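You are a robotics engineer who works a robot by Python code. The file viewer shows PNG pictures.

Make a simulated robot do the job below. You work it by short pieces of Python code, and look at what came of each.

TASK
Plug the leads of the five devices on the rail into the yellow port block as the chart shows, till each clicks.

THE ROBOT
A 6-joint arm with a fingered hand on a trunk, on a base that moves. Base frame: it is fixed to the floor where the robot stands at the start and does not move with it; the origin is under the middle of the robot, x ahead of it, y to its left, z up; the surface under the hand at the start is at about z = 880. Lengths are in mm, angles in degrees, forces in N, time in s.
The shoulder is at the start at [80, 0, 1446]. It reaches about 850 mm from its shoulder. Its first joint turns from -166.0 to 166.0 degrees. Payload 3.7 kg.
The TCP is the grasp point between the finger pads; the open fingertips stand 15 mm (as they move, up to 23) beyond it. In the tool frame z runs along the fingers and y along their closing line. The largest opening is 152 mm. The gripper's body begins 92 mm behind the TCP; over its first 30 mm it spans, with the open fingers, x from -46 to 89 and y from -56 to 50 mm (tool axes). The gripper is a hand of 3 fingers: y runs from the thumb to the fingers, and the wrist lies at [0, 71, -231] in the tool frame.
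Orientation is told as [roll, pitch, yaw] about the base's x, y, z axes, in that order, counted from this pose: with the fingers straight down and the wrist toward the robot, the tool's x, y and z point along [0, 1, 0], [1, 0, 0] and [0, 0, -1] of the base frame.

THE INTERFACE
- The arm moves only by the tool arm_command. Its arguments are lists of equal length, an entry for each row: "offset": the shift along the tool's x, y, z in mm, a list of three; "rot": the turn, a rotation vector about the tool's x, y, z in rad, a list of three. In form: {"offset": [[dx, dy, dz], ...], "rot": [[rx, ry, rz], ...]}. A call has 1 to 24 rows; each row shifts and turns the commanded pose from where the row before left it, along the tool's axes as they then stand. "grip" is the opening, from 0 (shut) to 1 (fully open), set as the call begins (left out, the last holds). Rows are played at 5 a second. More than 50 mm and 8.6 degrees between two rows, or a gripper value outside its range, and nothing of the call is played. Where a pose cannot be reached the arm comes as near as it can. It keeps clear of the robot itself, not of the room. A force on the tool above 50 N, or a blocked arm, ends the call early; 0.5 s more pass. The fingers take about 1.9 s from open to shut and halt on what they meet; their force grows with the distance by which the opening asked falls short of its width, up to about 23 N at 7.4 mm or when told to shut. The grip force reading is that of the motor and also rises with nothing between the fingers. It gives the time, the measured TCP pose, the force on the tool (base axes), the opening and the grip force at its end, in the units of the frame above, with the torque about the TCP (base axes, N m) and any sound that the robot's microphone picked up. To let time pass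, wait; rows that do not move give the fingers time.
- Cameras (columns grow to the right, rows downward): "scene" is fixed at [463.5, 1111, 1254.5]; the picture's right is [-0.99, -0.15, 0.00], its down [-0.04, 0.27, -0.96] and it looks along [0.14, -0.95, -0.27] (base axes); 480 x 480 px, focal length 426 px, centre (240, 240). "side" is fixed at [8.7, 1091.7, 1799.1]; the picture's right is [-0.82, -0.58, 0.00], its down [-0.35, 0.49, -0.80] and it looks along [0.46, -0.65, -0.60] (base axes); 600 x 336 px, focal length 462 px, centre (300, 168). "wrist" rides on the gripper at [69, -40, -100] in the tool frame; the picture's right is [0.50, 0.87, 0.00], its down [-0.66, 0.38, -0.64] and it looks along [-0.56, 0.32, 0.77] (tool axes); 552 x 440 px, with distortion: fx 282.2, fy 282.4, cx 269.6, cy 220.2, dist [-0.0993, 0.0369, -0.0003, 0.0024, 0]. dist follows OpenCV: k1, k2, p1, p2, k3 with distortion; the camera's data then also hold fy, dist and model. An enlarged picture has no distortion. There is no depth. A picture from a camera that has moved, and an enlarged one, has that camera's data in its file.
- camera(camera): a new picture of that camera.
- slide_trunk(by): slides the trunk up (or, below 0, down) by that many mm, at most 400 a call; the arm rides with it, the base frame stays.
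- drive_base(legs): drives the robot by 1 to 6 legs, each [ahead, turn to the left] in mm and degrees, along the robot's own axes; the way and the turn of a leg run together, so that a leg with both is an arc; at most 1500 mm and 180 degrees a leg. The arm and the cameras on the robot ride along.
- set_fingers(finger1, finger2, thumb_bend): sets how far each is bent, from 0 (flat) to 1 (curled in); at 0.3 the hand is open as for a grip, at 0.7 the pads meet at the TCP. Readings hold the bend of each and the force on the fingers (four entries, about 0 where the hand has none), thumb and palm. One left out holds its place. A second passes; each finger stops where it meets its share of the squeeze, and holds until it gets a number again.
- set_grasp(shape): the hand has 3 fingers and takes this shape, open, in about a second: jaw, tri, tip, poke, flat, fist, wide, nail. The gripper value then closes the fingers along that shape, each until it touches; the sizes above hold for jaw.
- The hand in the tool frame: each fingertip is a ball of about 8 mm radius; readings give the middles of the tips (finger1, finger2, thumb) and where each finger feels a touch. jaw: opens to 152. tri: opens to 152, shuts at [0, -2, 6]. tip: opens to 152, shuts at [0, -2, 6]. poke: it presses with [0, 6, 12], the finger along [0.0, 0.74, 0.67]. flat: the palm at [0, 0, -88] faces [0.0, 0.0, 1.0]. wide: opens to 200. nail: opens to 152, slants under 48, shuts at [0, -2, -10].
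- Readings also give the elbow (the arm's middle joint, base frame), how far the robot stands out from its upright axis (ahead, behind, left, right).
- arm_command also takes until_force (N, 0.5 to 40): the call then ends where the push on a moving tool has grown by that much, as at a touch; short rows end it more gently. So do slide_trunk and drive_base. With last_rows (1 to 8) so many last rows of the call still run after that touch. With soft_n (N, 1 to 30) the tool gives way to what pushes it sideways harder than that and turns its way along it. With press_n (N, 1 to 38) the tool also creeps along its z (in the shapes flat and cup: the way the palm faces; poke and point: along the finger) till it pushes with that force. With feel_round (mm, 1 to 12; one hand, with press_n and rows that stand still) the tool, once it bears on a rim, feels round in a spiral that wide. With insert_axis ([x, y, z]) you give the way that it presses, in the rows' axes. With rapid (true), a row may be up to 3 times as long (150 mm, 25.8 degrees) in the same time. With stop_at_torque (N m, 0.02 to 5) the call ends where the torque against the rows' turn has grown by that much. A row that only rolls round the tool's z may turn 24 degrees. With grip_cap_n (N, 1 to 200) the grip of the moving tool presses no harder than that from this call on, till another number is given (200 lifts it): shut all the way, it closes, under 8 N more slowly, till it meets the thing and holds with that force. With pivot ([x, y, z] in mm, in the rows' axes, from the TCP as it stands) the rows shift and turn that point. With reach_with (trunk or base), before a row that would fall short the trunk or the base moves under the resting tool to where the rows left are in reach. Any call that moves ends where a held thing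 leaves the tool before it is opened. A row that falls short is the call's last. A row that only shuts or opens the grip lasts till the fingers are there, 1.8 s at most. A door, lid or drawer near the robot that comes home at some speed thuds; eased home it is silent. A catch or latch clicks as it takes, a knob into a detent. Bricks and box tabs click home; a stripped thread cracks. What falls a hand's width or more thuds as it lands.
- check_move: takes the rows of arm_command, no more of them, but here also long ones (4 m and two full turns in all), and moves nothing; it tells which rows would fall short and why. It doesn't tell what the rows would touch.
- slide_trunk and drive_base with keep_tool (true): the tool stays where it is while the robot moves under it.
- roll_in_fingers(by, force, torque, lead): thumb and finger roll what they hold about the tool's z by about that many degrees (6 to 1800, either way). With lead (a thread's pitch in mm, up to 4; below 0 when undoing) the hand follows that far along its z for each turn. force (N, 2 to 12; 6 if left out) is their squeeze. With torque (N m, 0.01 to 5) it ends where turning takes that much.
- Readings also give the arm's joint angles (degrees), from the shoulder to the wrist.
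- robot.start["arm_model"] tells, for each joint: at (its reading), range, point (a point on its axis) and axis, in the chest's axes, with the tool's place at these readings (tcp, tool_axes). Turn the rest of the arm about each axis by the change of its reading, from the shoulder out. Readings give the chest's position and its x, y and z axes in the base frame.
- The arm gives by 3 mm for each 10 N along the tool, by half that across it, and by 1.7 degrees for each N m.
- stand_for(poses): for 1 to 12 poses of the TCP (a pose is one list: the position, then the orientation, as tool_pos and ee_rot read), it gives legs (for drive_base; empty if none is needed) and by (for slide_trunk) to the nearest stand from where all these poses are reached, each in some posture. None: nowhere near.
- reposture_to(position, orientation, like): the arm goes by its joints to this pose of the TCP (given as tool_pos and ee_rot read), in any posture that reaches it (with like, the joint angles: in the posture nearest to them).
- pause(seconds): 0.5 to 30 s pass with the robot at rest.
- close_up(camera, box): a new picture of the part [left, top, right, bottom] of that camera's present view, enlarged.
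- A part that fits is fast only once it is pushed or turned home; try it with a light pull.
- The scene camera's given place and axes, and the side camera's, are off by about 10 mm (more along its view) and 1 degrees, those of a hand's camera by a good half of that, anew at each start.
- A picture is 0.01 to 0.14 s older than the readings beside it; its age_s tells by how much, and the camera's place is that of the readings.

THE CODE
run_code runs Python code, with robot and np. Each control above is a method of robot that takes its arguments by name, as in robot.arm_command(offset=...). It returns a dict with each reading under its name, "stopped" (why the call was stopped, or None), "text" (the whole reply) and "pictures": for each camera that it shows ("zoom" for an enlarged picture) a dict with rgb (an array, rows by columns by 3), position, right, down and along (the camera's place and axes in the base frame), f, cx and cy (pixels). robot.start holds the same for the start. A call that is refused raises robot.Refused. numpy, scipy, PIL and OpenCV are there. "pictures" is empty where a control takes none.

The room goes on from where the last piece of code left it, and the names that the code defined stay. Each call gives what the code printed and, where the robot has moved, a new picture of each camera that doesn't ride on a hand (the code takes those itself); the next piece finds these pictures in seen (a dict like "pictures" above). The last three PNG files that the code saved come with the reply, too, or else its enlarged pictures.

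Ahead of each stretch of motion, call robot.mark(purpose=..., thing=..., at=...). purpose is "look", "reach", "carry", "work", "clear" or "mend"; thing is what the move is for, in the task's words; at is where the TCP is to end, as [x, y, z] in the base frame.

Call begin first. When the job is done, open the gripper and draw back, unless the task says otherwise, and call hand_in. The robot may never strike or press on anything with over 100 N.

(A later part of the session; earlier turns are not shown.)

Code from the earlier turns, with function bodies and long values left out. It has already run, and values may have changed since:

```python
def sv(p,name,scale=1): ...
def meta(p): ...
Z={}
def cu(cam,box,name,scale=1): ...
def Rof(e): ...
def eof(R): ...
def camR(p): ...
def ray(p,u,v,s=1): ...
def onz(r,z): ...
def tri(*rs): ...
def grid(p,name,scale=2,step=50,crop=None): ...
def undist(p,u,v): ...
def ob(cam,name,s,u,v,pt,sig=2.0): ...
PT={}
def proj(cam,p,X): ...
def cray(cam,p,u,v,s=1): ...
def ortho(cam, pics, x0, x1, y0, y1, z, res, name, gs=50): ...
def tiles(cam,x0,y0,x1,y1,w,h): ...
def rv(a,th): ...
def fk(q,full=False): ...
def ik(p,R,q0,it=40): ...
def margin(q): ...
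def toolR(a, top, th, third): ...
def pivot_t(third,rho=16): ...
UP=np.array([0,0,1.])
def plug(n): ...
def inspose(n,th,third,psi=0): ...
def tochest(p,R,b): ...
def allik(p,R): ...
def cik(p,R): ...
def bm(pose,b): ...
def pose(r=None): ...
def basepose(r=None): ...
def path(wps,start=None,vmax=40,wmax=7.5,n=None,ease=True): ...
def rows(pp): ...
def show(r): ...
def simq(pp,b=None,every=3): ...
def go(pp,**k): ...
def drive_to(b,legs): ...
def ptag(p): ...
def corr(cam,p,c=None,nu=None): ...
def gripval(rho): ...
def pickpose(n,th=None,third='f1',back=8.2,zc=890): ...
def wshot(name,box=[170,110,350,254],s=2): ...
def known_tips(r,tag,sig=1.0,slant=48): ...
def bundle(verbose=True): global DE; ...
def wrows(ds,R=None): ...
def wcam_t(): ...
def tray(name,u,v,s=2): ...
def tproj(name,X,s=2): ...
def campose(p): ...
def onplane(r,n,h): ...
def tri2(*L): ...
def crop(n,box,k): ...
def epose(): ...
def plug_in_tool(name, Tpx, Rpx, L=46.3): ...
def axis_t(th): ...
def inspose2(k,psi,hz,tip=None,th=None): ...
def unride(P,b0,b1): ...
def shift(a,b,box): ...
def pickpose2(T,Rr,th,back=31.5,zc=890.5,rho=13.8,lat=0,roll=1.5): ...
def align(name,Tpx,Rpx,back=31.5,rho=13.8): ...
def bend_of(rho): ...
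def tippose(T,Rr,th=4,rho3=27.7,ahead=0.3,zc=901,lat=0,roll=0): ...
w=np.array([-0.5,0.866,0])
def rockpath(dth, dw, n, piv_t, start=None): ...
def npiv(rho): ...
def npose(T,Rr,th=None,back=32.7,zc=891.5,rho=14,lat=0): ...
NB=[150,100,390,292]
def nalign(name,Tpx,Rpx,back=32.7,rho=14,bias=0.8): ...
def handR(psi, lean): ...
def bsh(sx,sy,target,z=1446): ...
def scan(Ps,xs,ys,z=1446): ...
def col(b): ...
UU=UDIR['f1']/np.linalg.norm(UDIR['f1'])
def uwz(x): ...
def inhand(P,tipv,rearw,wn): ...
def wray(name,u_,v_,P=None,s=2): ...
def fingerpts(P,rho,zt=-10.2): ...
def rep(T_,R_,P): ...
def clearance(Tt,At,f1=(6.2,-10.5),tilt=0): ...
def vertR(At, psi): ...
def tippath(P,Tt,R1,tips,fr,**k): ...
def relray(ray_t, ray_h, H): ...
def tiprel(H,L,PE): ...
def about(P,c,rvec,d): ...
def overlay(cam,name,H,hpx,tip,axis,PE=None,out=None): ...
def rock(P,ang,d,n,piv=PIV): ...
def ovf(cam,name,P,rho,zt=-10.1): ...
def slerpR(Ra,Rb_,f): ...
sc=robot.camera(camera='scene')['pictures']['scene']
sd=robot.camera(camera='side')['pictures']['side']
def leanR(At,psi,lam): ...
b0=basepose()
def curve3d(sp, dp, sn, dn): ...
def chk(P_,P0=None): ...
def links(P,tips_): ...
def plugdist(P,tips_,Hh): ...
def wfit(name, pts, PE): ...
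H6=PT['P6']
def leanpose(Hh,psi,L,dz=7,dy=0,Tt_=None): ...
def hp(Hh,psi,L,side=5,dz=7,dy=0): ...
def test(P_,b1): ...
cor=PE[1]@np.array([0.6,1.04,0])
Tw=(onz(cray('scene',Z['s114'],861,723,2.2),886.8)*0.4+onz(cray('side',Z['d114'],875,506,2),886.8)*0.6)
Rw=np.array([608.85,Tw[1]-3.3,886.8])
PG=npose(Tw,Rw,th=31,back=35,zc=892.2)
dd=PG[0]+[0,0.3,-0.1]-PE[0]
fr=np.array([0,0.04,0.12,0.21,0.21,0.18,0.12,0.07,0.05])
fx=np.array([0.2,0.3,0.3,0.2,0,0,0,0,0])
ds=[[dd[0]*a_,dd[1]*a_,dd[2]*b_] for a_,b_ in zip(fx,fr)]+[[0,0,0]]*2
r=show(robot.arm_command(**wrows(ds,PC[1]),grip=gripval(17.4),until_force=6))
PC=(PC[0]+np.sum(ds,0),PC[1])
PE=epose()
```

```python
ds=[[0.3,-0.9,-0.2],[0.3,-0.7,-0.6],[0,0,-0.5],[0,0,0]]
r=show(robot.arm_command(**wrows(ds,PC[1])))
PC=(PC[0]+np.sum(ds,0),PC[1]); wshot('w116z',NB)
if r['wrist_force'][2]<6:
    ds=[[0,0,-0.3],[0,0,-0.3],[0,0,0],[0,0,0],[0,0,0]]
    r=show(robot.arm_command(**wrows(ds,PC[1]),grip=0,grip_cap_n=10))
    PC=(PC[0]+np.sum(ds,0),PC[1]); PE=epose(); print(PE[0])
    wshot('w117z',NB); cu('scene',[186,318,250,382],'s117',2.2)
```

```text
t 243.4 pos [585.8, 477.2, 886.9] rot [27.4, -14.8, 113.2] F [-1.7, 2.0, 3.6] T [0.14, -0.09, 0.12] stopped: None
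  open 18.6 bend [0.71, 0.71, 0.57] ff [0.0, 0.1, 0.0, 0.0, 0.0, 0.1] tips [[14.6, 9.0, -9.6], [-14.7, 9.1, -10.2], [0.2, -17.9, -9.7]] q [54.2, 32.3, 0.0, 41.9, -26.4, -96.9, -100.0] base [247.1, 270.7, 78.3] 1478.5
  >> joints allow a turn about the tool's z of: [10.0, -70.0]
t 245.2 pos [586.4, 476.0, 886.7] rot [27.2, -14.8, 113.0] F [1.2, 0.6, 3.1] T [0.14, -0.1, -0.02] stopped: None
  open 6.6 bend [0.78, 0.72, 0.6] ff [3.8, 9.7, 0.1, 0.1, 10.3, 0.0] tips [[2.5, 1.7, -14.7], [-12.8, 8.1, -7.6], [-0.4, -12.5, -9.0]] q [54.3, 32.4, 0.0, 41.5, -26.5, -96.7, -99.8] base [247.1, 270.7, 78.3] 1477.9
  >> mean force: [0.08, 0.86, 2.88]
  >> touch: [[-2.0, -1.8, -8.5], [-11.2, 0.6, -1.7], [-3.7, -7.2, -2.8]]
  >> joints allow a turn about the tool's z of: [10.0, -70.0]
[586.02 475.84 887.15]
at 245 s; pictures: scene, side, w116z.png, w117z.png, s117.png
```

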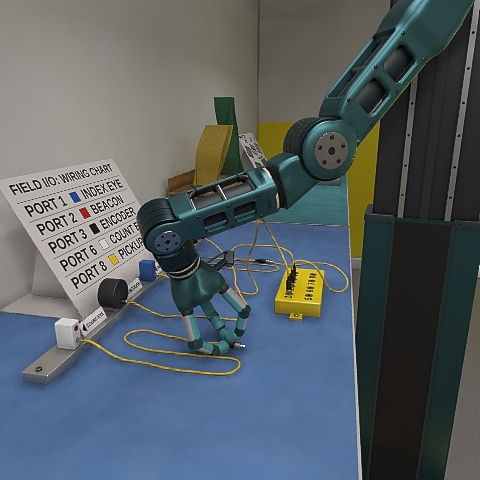

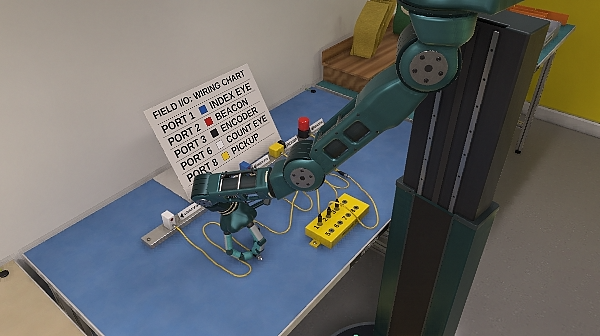

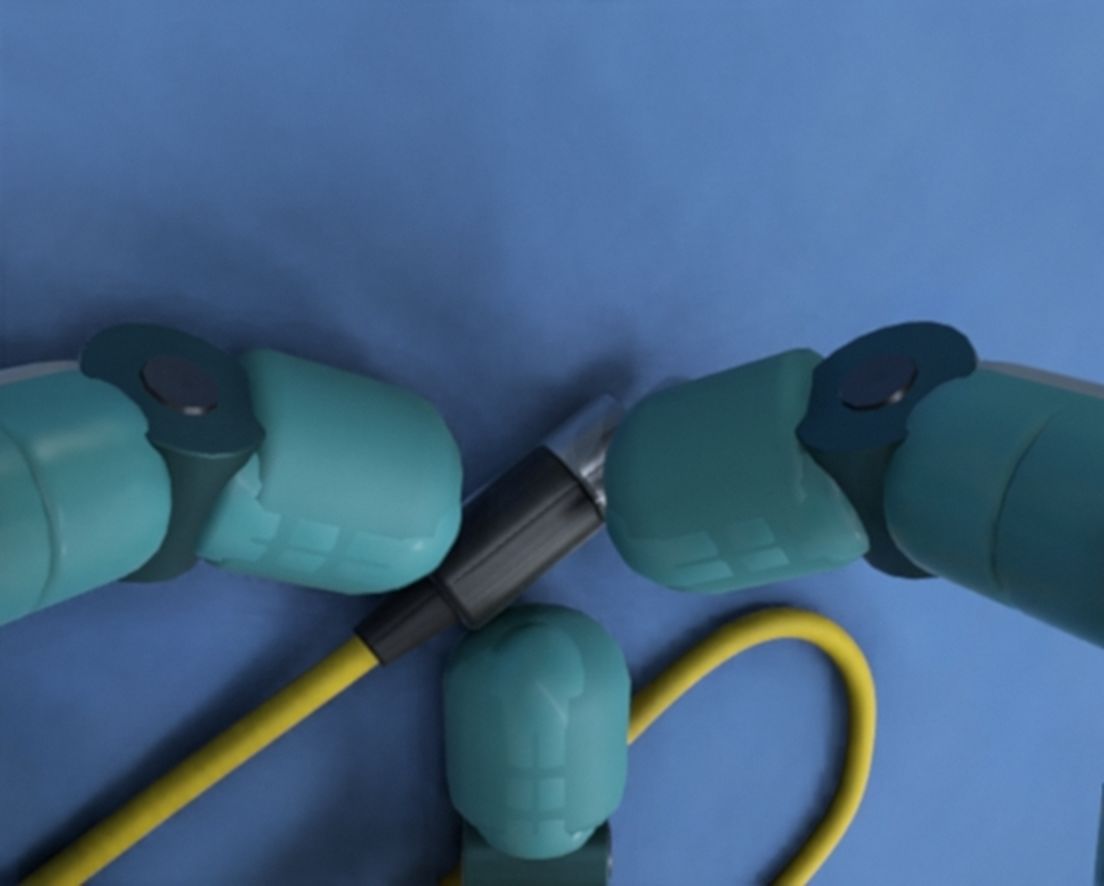

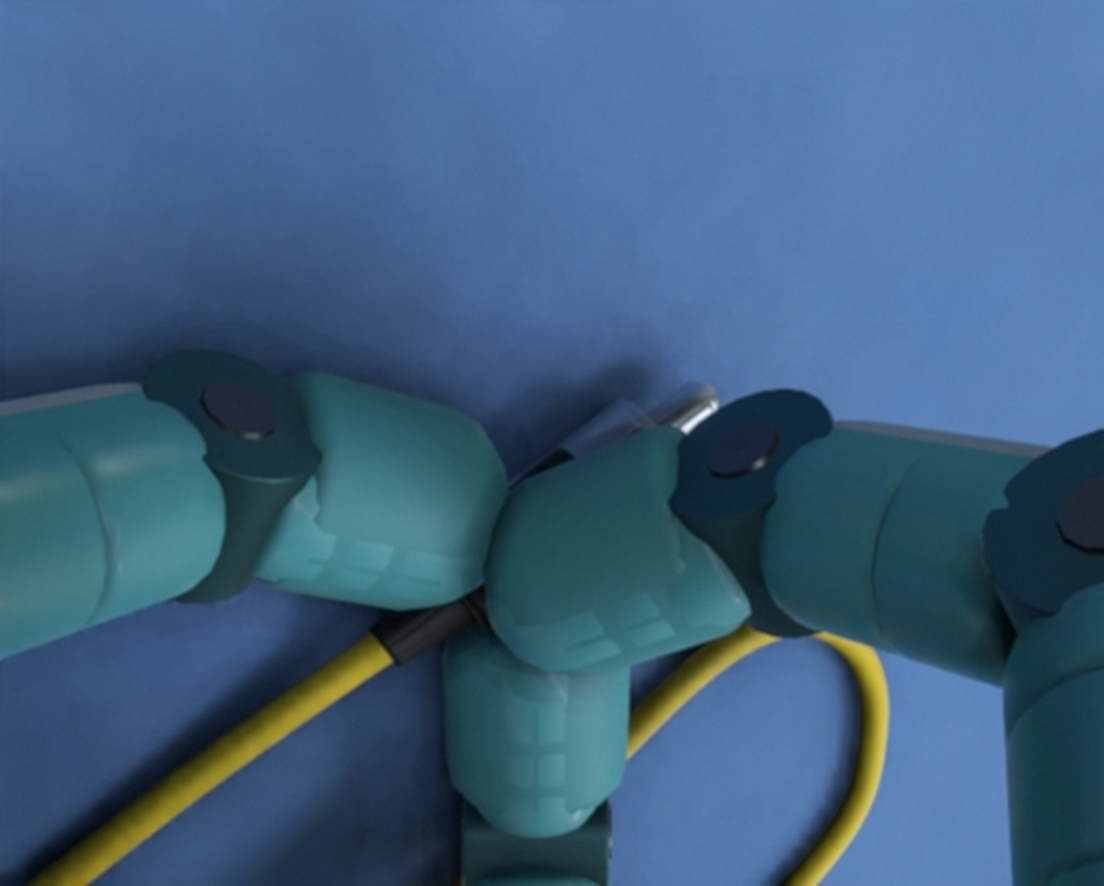

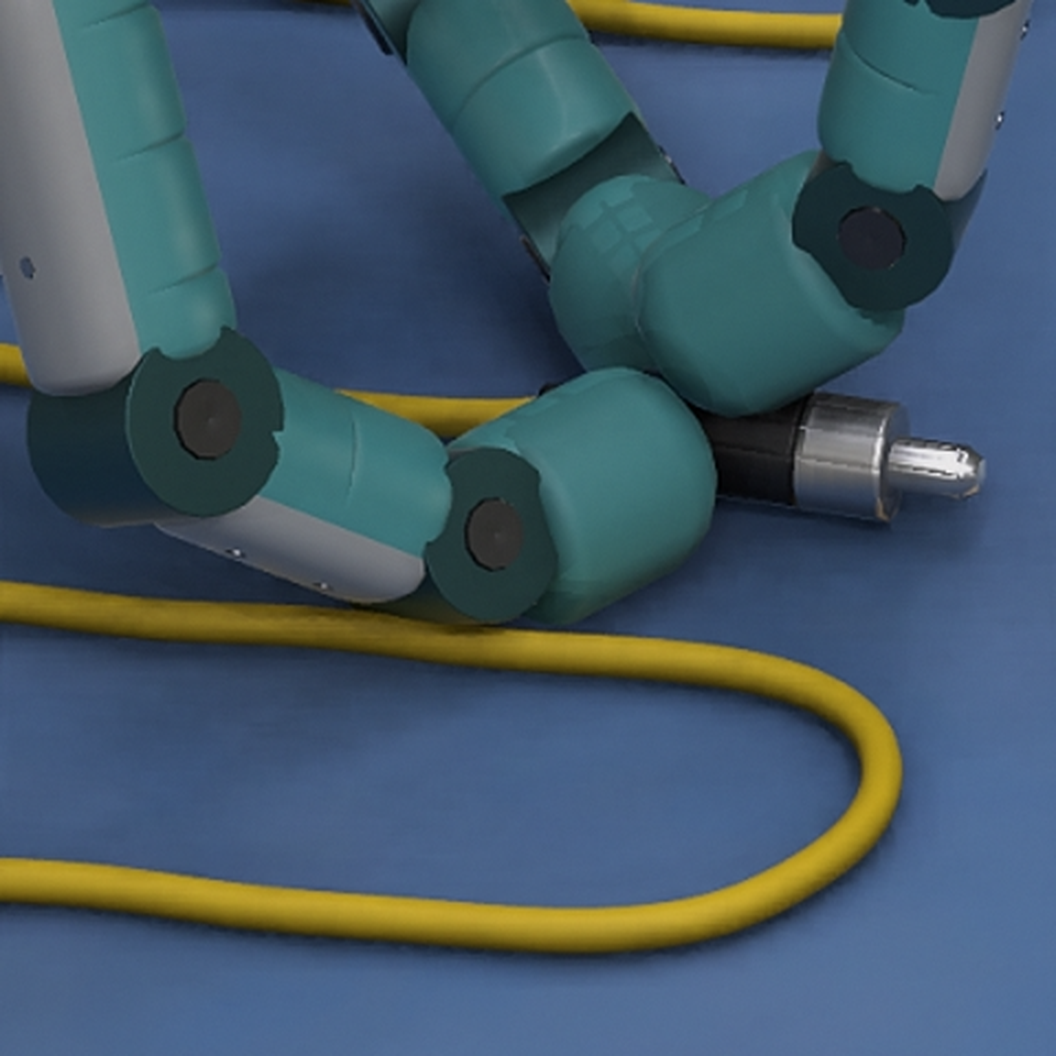

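```python
robot.mark(purpose='carry',thing="count eye's plug",at=[586,477,909])
ds=[[0,0,1.2],[0,0,1.5],[0,0,2],[0,0,3],[0,0,4],[0,0,5],[0,0,4],[0,0,2],[0,0,0],[0,0,0]]
r=show(robot.arm_command(**wrows(ds,PC[1])))
PC=(PC[0]+np.sum(ds,0),PC[1]); PE=epose(); print(PE[0])
wshot('w118z',NB); cu('scene',[200,308,256,364],'s118',2.2); cu('side',[226,234,276,262],'d118',2)
```

```text
t 247.3 pos [584.4, 475.0, 908.8] rot [27.5, -14.5, 112.9] F [0.7, 0.3, -0.2] T [-0.01, 0.0, -0.01] stopped: None
  open 6.5 bend [0.78, 0.72, 0.6] ff [0.1, 9.8, 0.0, 0.0, 10.8, 0.1] tips [[2.5, 1.7, -14.7], [-12.8, 8.1, -9.0], [0.2, -13.1, -10.4]] q [54.3, 30.0, 0.0, 50.8, -27.2, -103.2, -103.1] base [247.1, 270.7, 78.3] 1477.9
  >> mean force: [0.25, -0.26, -0.54]
  >> touch: [-, [-10.8, 1.4, -1.6], [-4.4, -7.7, -3.4]]
  >> joints allow a turn about the tool's z of: [20.0, -70.0]
[584.67 475.12 908.66]
at 247 s; pictures: scene, side, w118z.png, s118.png, d118.png
```

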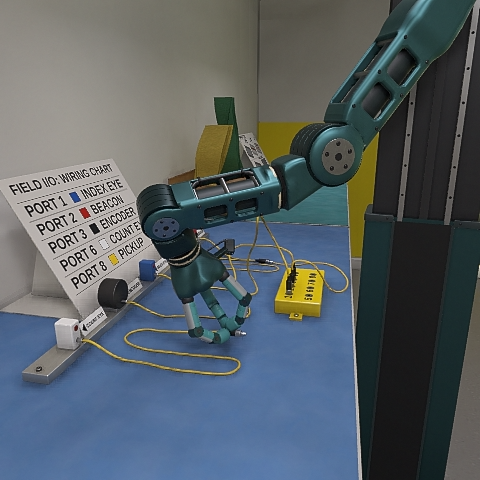

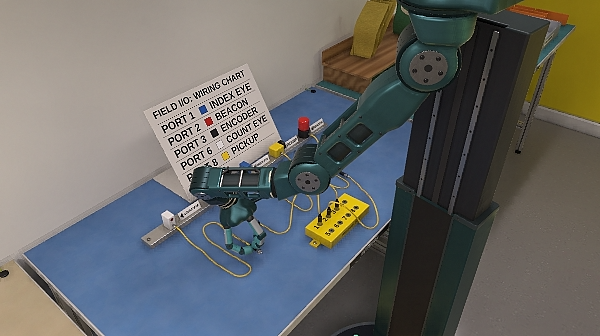

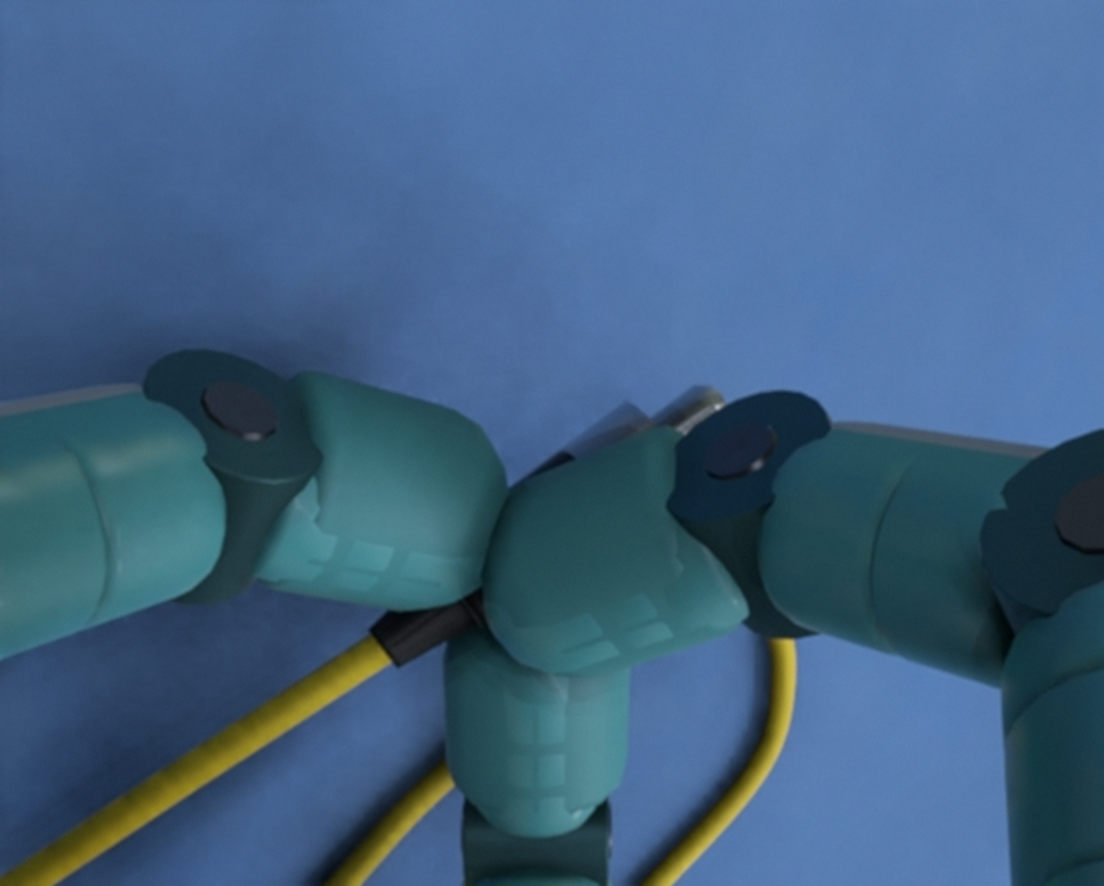

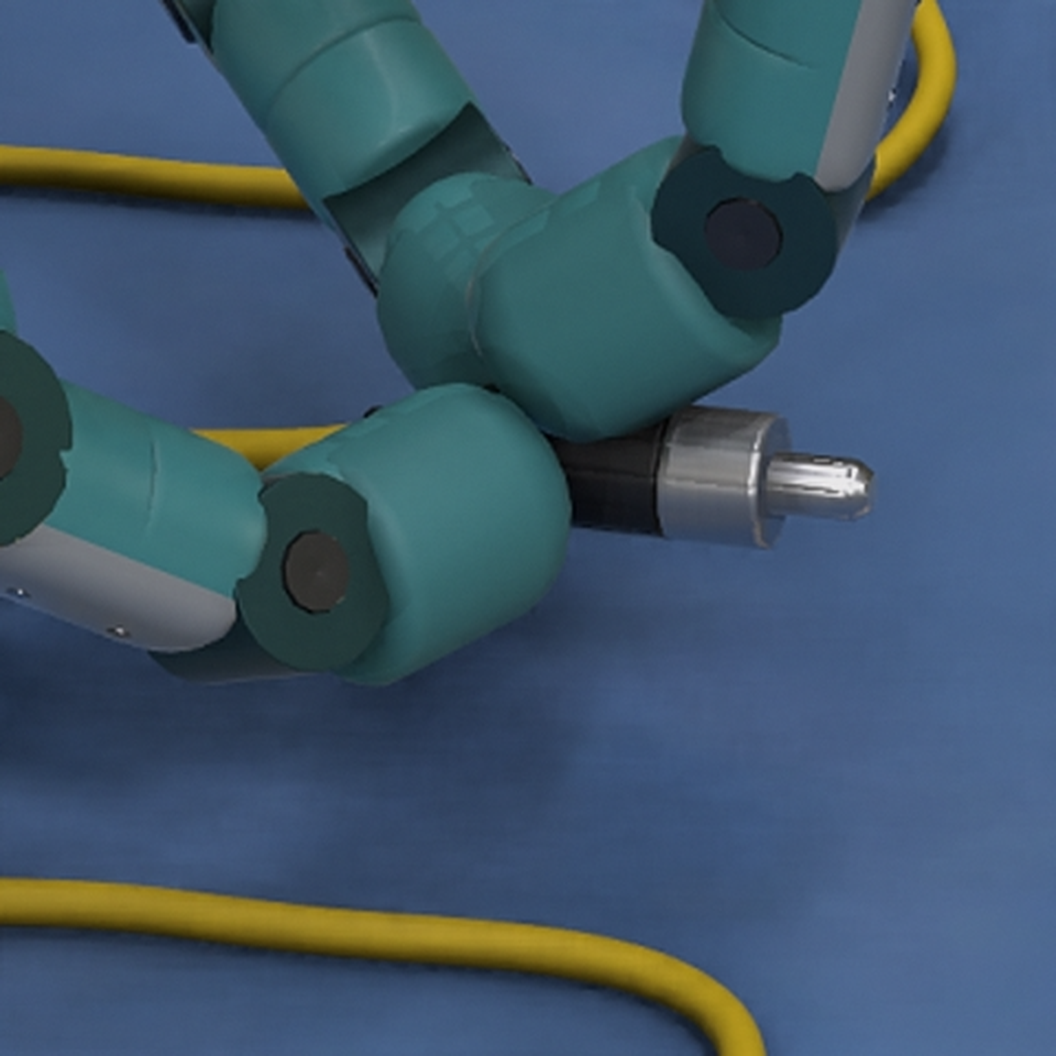

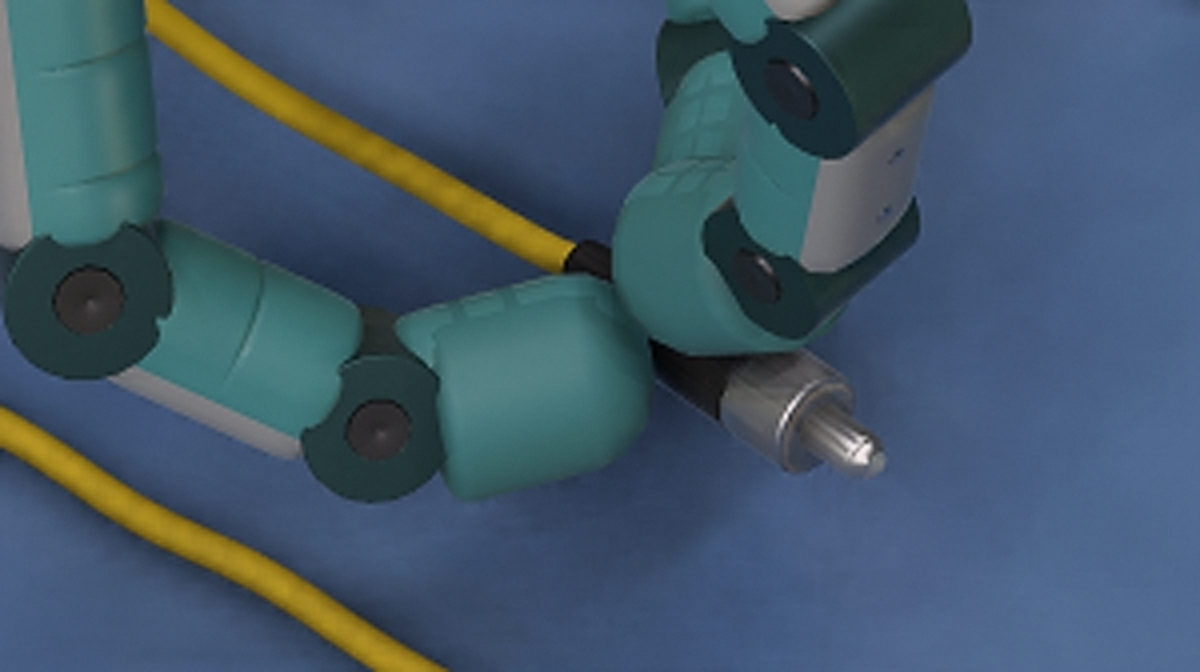

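```python
T_,res=tri2(('scene','s118',875,489,2.2),('side','d118',873,461,2)); R_,res2=tri(cray('side',Z['d118'],574,257,2),wray('w118z',386,648,PE)); print(T_,res,R_,res2)
Tt,At=rep(T_,R_,PE)
H=PT['P6']
def tp_pose(Hh,R_,dz=7,dy=0): return (Hh+[0,dy,dz]-R_@Tt,R_)
for psi in (-20,-15,-10,-5):
    for L in (36,40,44,48):
        R_=handR(psi,L); a_=R_@At
        print(psi,L,'lean %.0f'%np.degrees(np.arccos(-a_[2])),[test(tp_pose(H,R_,dz,dy),b0) for dz,dy in ((-2,0),(7,0),(12,20))])
```

```text
[560.62 478.73 910.36] [np.float64(0.07839772001452469), np.float64(0.07839772001465123)] [607.14 472.92 908.39] [np.float64(0.28886898068153183), np.float64(0.28886898068172784)]
tip [21.7  2.2 11. ] rear [-19.5  -0.9 -11.3] len 46.9 theta 28 side 4 tip past ball line 34.4 ball above axis 3.6
-20 36 lean 26 [(30, 58, -36, 'ok'), (29, 58, -36, 'ok'), (27, 45, -35, 'BODY')]
-20 40 lean 22 [(29, 51, -36, 'ok'), (29, 51, -37, 'ok'), (22, 38, -35, 'BODY')]
-20 44 lean 18 [(29, 42, -37, 'BODY'), (28, 42, -37, 'BODY'), (16, 30, -36, 'BODY')]
-20 48 lean 14 [(21, 33, -37, 'BODY'), (21, 33, -37, 'BODY'), (9, 21, -35, 'BODY')]
-15 36 lean 26 [(28, 64, -38, 'ok'), (27, 64, -38, 'ok'), (28, 49, -37, 'BODY')]
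-15 40 lean 22 [(27, 58, -39, 'ok'), (26, 58, -39, 'ok'), (28, 41, -38, 'BODY')]
-15 44 lean 18 [(26, 49, -39, 'BODY'), (26, 49, -40, 'BODY'), (23, 31, -38, 'BODY')]
-15 48 lean 14 [(26, 37, -39, 'BODY'), (26, 37, -40, 'BODY'), (14, 21, -38, 'BODY')]
-10 36 lean 26 [(26, 74, -39, 'ok'), (26, 74, -40, 'ok'), (26, 55, -39, 'ok')]
-10 40 lean 22 [(25, 70, -40, 'ok'), (25, 70, -41, 'ok'), (25, 47, -40, 'BODY')]
-10 44 lean 18 [(25, 64, -41, 'ok'), (24, 64, -42, 'ok'), (25, 36, -41, 'BODY')]
-10 48 lean 14 [(24, 52, -41, 'ok'), (23, 52, -42, 'ok'), (20, 22, -41, 'BODY')]
-5 36 lean 26 [(25, 89, -40, 'ok'), (25, 89, -41, 'ok'), (25, 65, -41, 'ok')]
-5 40 lean 22 [(24, 91, -41, 'ok'), (24, 91, -42, 'ok'), (23, 59, -42, 'ok')]
-5 44 lean 18 [(23, 94, -42, 'ok'), (23, 94, -43, 'ok'), (23, 49, -43, 'BODY')]
-5 48 lean 14 [(23, 103, -42, 'BODY'), (22, 103, -43, 'BODY'), (23, 31, -43, 'BODY')]
at 247 s; pictures: scene, side
```

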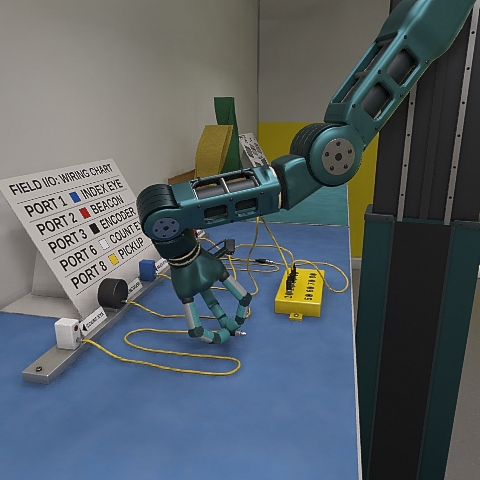

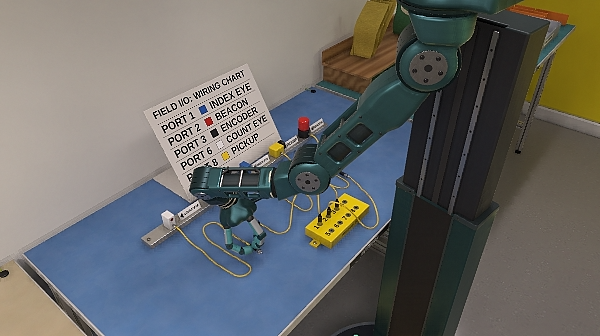

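```python
tp=r['fingertips']
def tw_(t,psi,L): R_=handR(psi,L); return (np.array(t,float)-R_@Tt,R_)
wps=[tw_([528,440,928],-2,-17),tw_([472,372,937],-2,10),tw_([447,305,926],-4,29),tw_([451,277,920],-8,39),tw_(H+[0,0,7],-10,43)]
pp=path(wps,start=PC,vmax=16,wmax=4.2)
print(len(pp),simq(pp,every=2)); print(robot.check_move(**rows(pp))['text'][:400])
for i in range(10,len(pp),2): print(i,{k:float(v) for k,v in plugdist(pp[i],tp,PT['P1']).items()},{k:float(v) for k,v in plugdist(pp[i],tp,PT['P2']).items()})
Pf=tw_(H+[0,0,-3],-10,43); print([{k:float(v) for k,v in plugdist(Pf,tp,PT[n]).items()} for n in ('P1','P2','P3')])
```

```text
0 [583.7  475.36 910.21] 11 [  54   29   52  -27 -104 -104]
    2 [573.73 463.15 918.17] 7 [  54   22   68  -30 -108 -106]
    4 [557.09 443.17 929.47] 6 [  54   13   86  -33 -109 -108]
    6 [540.1  424.18 937.37] 7 [  53    4  100  -37 -108 -107]
    8 [522.44 406.39 944.5 ] 10 [  52   -4  111  -39 -105 -104]
    10 [505.42 388.14 949.7 ] 15 [  51  -12  119  -42 -100 -100]
    12 [490.41 367.66 951.54] 22 [ 50 -21 124 -45 -93 -93]
    14 [474.95 342.1  950.17] 21 [ 50 -30 126 -49 -84 -84]
    16 [462.68 314.92 947.51] 22 [ 53 -37 125 -55 -73 -73]
    18 [460.46 292.36 944.94] 25 [ 58 -41 122 -63 -63 -62]
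    20 [460.55 273.36 942.13] 23 [ 62 -43 117 -72 -58 -49]
    22 [464.62 262.25 940.23] 24 [ 67 -42 114 -78 -54 -42]
23 5.710771541533234
every row is in reach
fingertips at the last pose, as now bent (base frame): [[453.0, 265.0, 948.0], [468.0, 276.0, 951.0], [462.0, 252.0, 951.0]]
10 {'f1': 72.9, 'f2': 85.4, 'th': 46.7} {'f1': 99.0, 'f2': 99.0, 'th': 80.1}
12 {'f1': 54.7, 'f2': 65.0, 'th': 27.2} {'f1': 93.0, 'f2': 99.0, 'th': 60.7}
14 {'f1': 38.7, 'f2': 43.2, 'th': 12.9} {'f1': 71.9, 'f2': 80.6, 'th': 40.3}
16 {'f1': 34.2, 'f2': 28.7, 'th': 22.6} {'f1': 54.5, 'f2': 58.5, 'th': 26.0}
18 {'f1': 36.1, 'f2': 22.1, 'th': 32.0} {'f1': 41.7, 'f2': 40.7, 'th': 22.4}
20 {'f1': 42.5, 'f2': 18.5, 'th': 44.2} {'f1': 34.5, 'f2': 27.7, 'th': 25.1}
22 {'f1': 44.9, 'f2': 16.6, 'th': 49.8} {'f1': 28.9, 'f2': 18.8, 'th': 23.8}
[{'f1': 44.0, 'f2': 13.9, 'th': 48.4}, {'f1': 27.6, 'f2': 16.9, 'th': 21.9}, {'f1': 42.0, 'f2': 43.1, 'th': 19.3}]
at 247 s; pictures: scene, side
```

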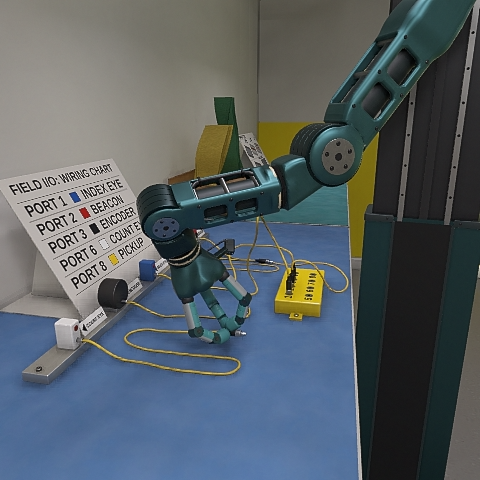

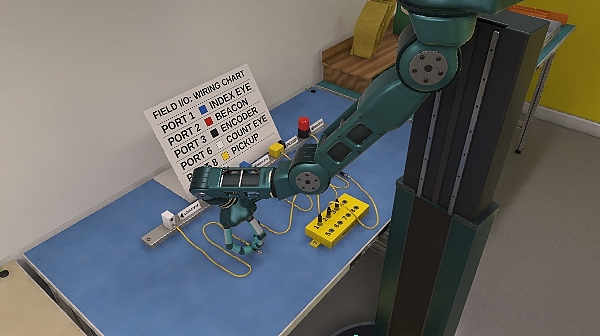

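```python
wps[1]=tw_([466,374,937],-2,9)
pp=path(wps,start=PC,vmax=16,wmax=4.2); t=robot.check_move(**rows(pp))['text']; print(len(pp),t[:200])
if t.startswith('every') and len(pp)<=24:
    robot.mark(purpose='carry',thing="count eye's plug to port 6",at=pp[-1][0].round().tolist())
    r=go(pp+[pp[-1]]); PC=pp[-1]; PE=epose(); print(PE[0],PC[0])
    a=np.round(proj('scene',sc,H)).astype(int); b=np.round(proj('side',sd,H)).astype(int); print(a,b)
    SB=[int(a[0]-28),int(a[1]-40),int(a[0]+22),int(a[1]+10)]; DB=[int(b[0]-26),int(b[1]-22),int(b[0]+24),int(b[1]+6)]
    wshot('w119z',NB); cu('scene',SB,'s119',2.2); cu('side',DB,'d119',2)
```

```text
23 would fall short: row 14, 15, 16 (row 14: the arm would meet the robot's body; short by 8.0 mm and 2.0 degrees; another posture of the arm reaches the last pose; with reach_with the robot looks for a
at 247 s; pictures: scene, side
```

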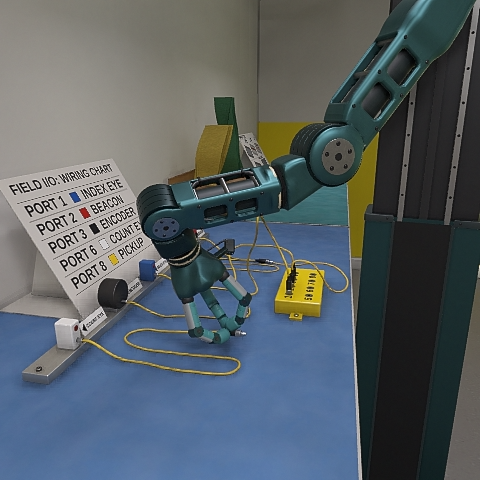

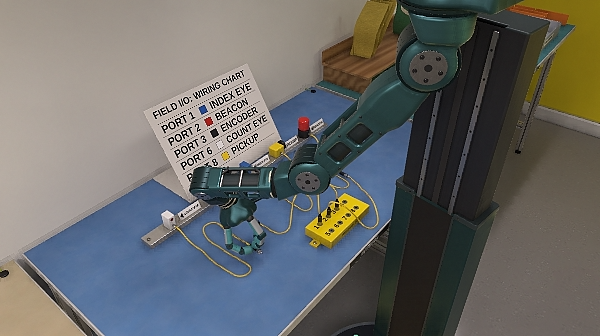

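```python
wps=[tw_([528,440,928],-2,-18),tw_([467,372,937],1,5),tw_([446,305,926],-2,26),tw_([451,277,920],-7,38),tw_(H+[0,0,7],-9.5,42.5)]
pp=path(wps,start=PC,vmax=16,wmax=4.2); t=robot.check_move(**rows(pp))['text']; print(len(pp),t[:200]); simq(pp,every=2)
if t.startswith('every') and len(pp)<=24:
    robot.mark(purpose='carry',thing="count eye's plug to port 6",at=pp[-1][0].round().tolist())
    r=go(pp+[pp[-1]]); PC=pp[-1]; PE=epose(); print(PE[0],PC[0])
    a=np.round(proj('scene',sc,H)).astype(int); b=np.round(proj('side',sd,H)).astype(int); print(a,b)
    SB=[int(a[0]-28),int(a[1]-40),int(a[0]+22),int(a[1]+10)]; DB=[int(b[0]-26),int(b[1]-22),int(b[0]+24),int(b[1]+6)]
    wshot('w119z',NB); cu('scene',SB,'s119',2.2); cu('side',DB,'d119',2)
```

```text
24 every row is in reach
fingertips at the last pose, as now bent (base frame): [[453.0, 265.0, 948.0], [467.0, 276.0, 951.0], [462.0, 252.0, 951.0]]
    0 [583.7  475.36 910.21] 11 [  54   29   52  -27 -104 -104]
    2 [574.28 463.5  917.92] 7 [  54   23   67  -29 -108 -106]
    4 [557.78 443.72 928.89] 5 [  54   14   85  -33 -110 -108]
    6 [539.32 424.12 936.71] 7 [  54    5   99  -36 -108 -108]
    8 [518.24 404.86 943.73] 10 [  53   -3  110  -38 -105 -107]
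    10 [498.54 385.12 948.6 ] 15 [  52  -12  119  -41 -100 -104]
    12 [484.05 363.84 949.72] 23 [ 52 -21 124 -43 -92 -99]
    14 [471.45 339.34 948.49] 20 [ 54 -29 127 -46 -82 -91]
    16 [462.42 315.01 946.5 ] 21 [ 58 -36 126 -51 -70 -82]
    18 [460.61 295.33 944.66] 23 [ 64 -40 124 -58 -59 -73]
    20 [460.82 279.66 942.8 ] 24 [ 66 -42 120 -67 -54 -59]
    22 [463.41 265.46 940.7 ] 23 [ 69 -43 115 -76 -51 -47]
    23 [464.85 262.29 940.15] 24 [ 70 -42 114 -78 -51 -44]
t 252.4 pos [465.4, 261.9, 939.9] rot [-38.1, 20.0, 103.6] F [-0.2, 1.0, -0.1] T [-0.02, -0.01, -0.01] stopped: None
  open 6.6 bend [0.78, 0.72, 0.6] ff [5.4, 9.9, 0.0, 0.0, 10.7, 0.0] tips [[2.5, 1.7, -14.7], [-13.2, 6.9, -8.8], [0.2, -13.1, -10.4]] q [67.0, -41.8, 0.0, 113.5, -77.9, -54.0, -43.5] base [247.1, 270.7, 78.3] 1477.9
  >> touch: [[-2.2, -1.8, -8.9], [-10.8, 0.7, -2.8], [-4.0, -6.7, -3.8]]
  >> joints allow a turn about the tool's z of: [180.0, 0.0]
[465.11 262.69 939.82] [464.85 262.29 940.15]
[310 288] [340 223]
at 253 s; pictures: scene, side, w119z.png, s119.png, d119.png
```

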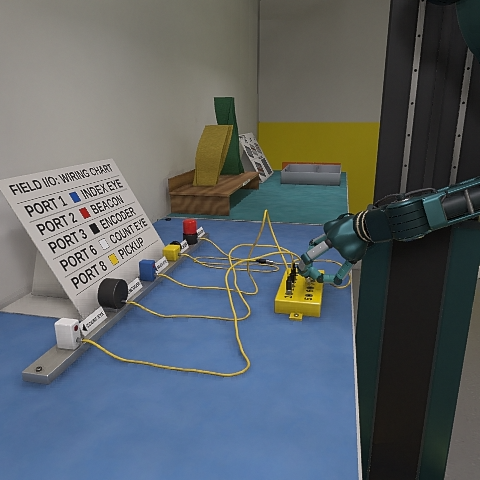

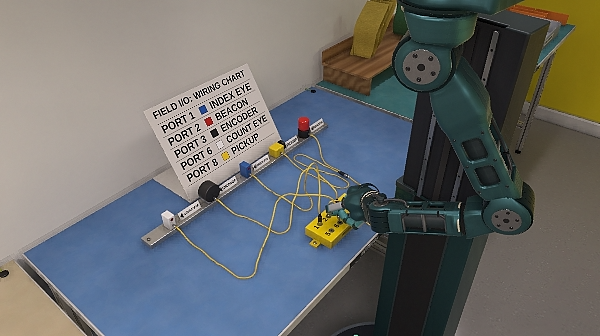

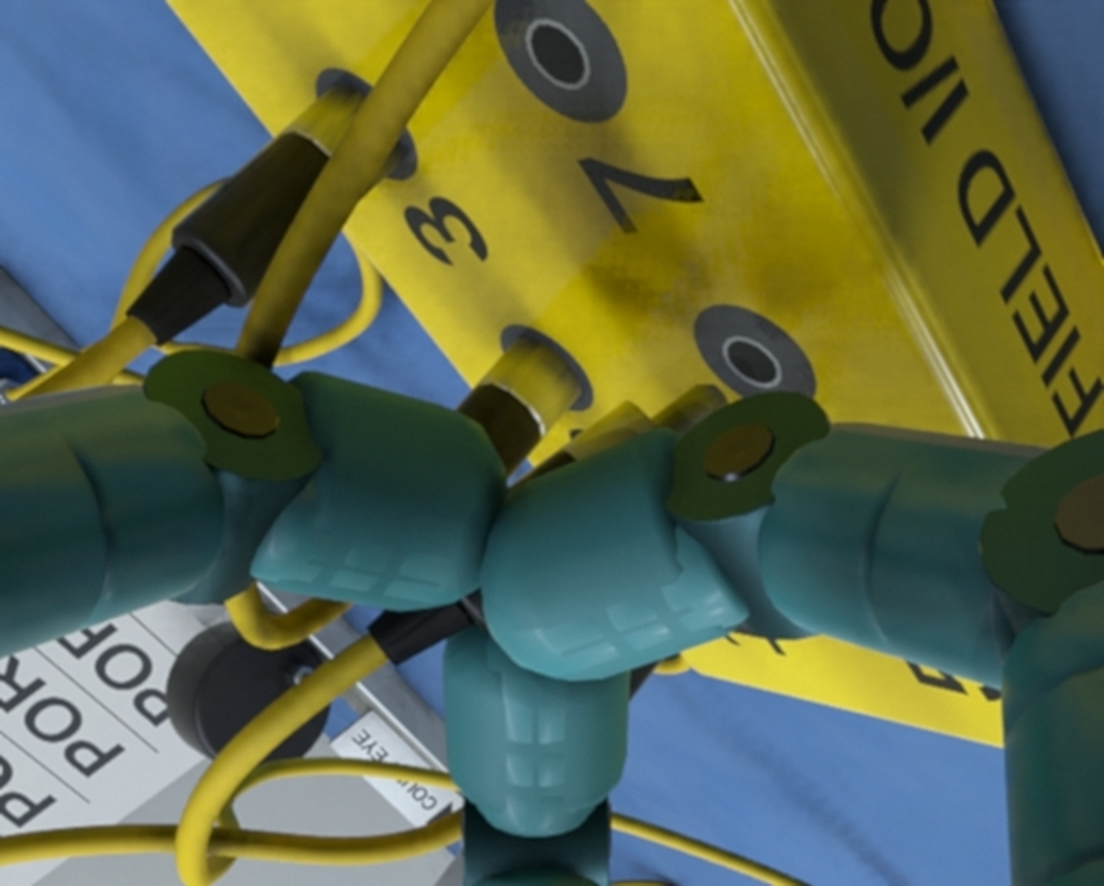

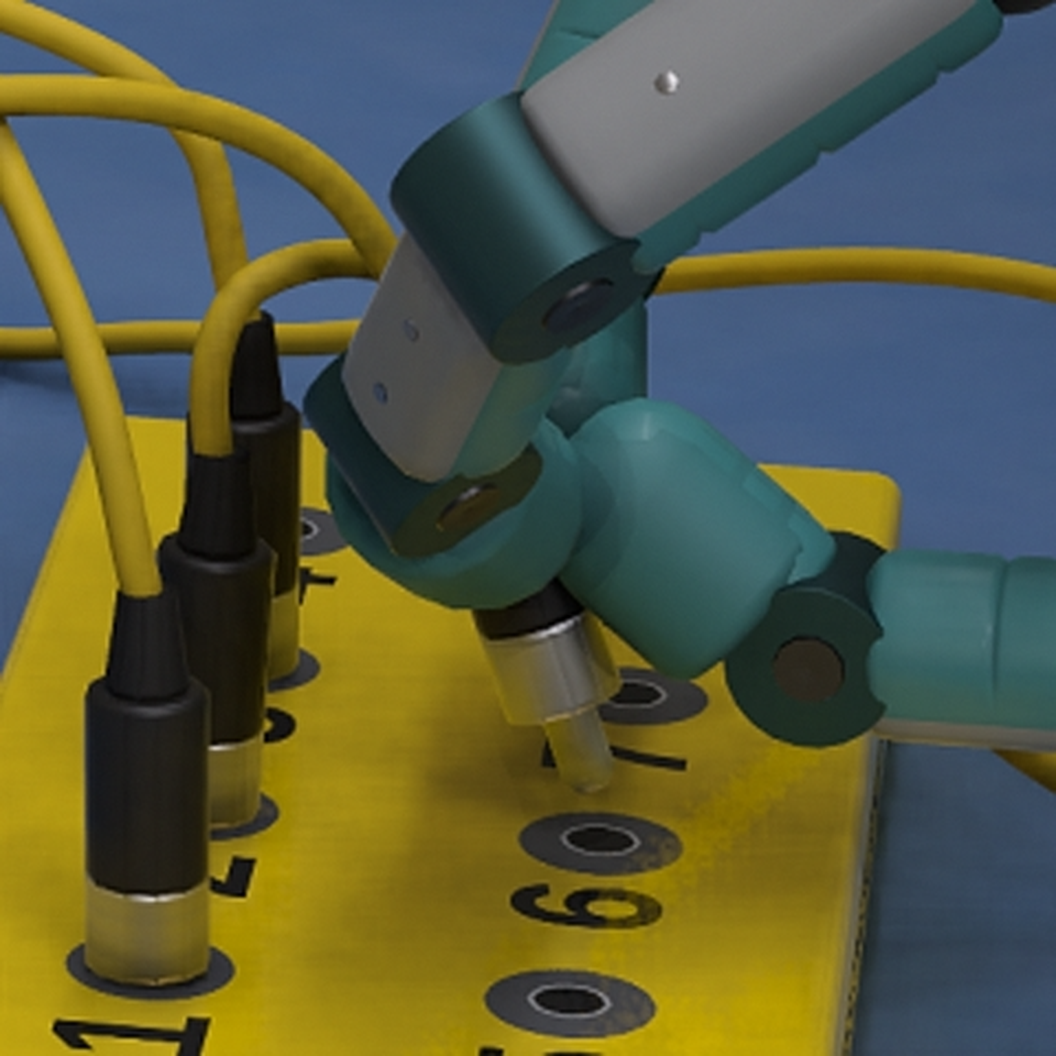

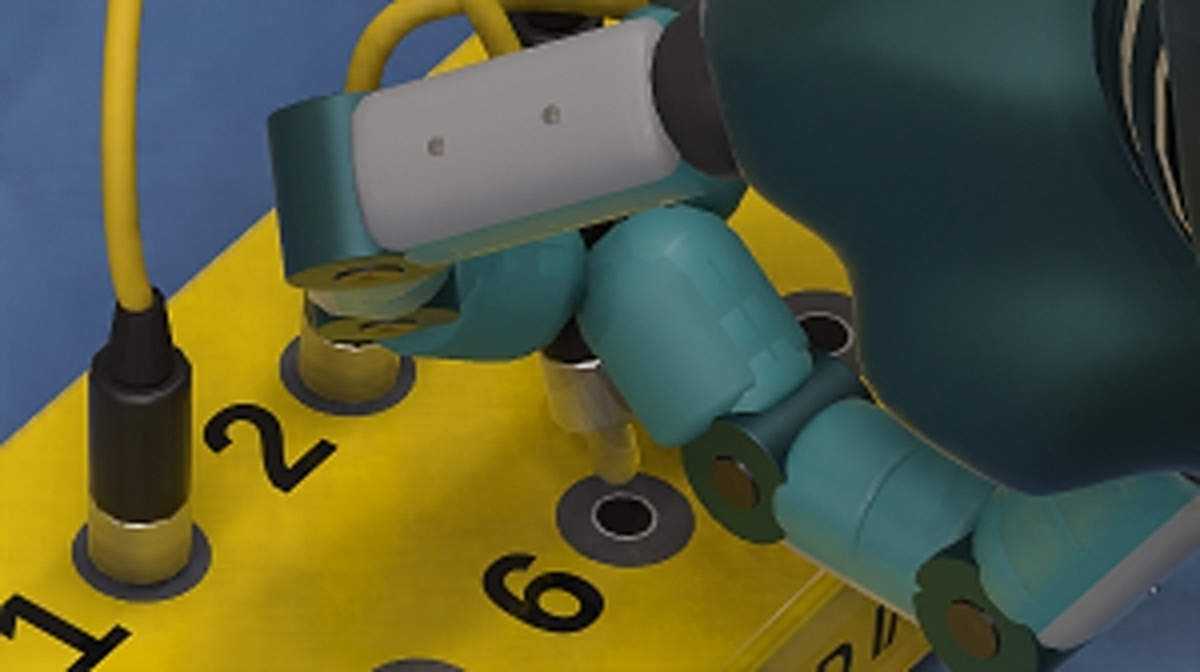

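```python
d=tiprel(H,[('scene','s119',(591,789),(601,841)),('side','d119',(620,474),(625,516)),('wrist','w119z',(717,394),(752,361))],PE)
print(PE[1]@At, np.degrees(np.arccos(-(PE[1]@At)[2])))
```

```text
tip-hole [ 1.23 -0.27  5.53] res [0.18 0.16 0.07]
[-0.31  0.11 -0.94] 19.50842808104724
at 253 s; pictures: none, as the robot has not moved
```

```python
robot.mark(purpose='carry',thing="count eye's plug into port 6",at=(PE[0]+[-2,0.6,-8]).round().tolist())
ds=[[-0.5,0.1,-0.8],[-0.5,0.1,-1.3],[-0.3,0.05,-1.4],[-0.2,0.05,-1.4],[-0.3,0.1,-1.3],[-0.3,0.1,-1.2],[-0.3,0.1,-1.0],[0,0,0]]
r=show(robot.arm_command(**wrows(ds,PC[1]),until_force=4.5))
PC=(PC[0]+np.sum(ds,0),PC[1]); PE=epose(); print(PE[0],PC[0])
wshot('w120z',[270,145,350,209]); cu('scene',[294,266,324,296],'s120',2.2); cu('side',[326,213,354,229],'d120',2)
```

```text
t 254.9 pos [464.5, 261.8, 933.2] rot [-38.1, 20.0, 103.6] F [1.3, 0.6, 1.2] T [0.0, -0.02, -0.02] stopped: None
  open 6.6 bend [0.78, 0.72, 0.6] ff [0.0, 9.6, 0.0, 0.0, 10.6, 0.0] tips [[2.5, 1.7, -14.7], [-13.2, 6.9, -8.8], [0.2, -13.1, -10.4]] q [66.6, -41.5, 0.0, 111.8, -78.9, -54.1, -41.6] base [247.1, 270.7, 78.3] 1477.9
  >> touch: [-, [-11.6, 1.2, -2.4], [-4.4, -6.7, -4.3]]
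  >> joints allow a turn about the tool's z of: [180.0, 0.0]
[464.58 262.15 932.82] [462.45 262.89 931.75]
at 256 s; pictures: scene, side, w120z.png, s120.png, d120.png
```

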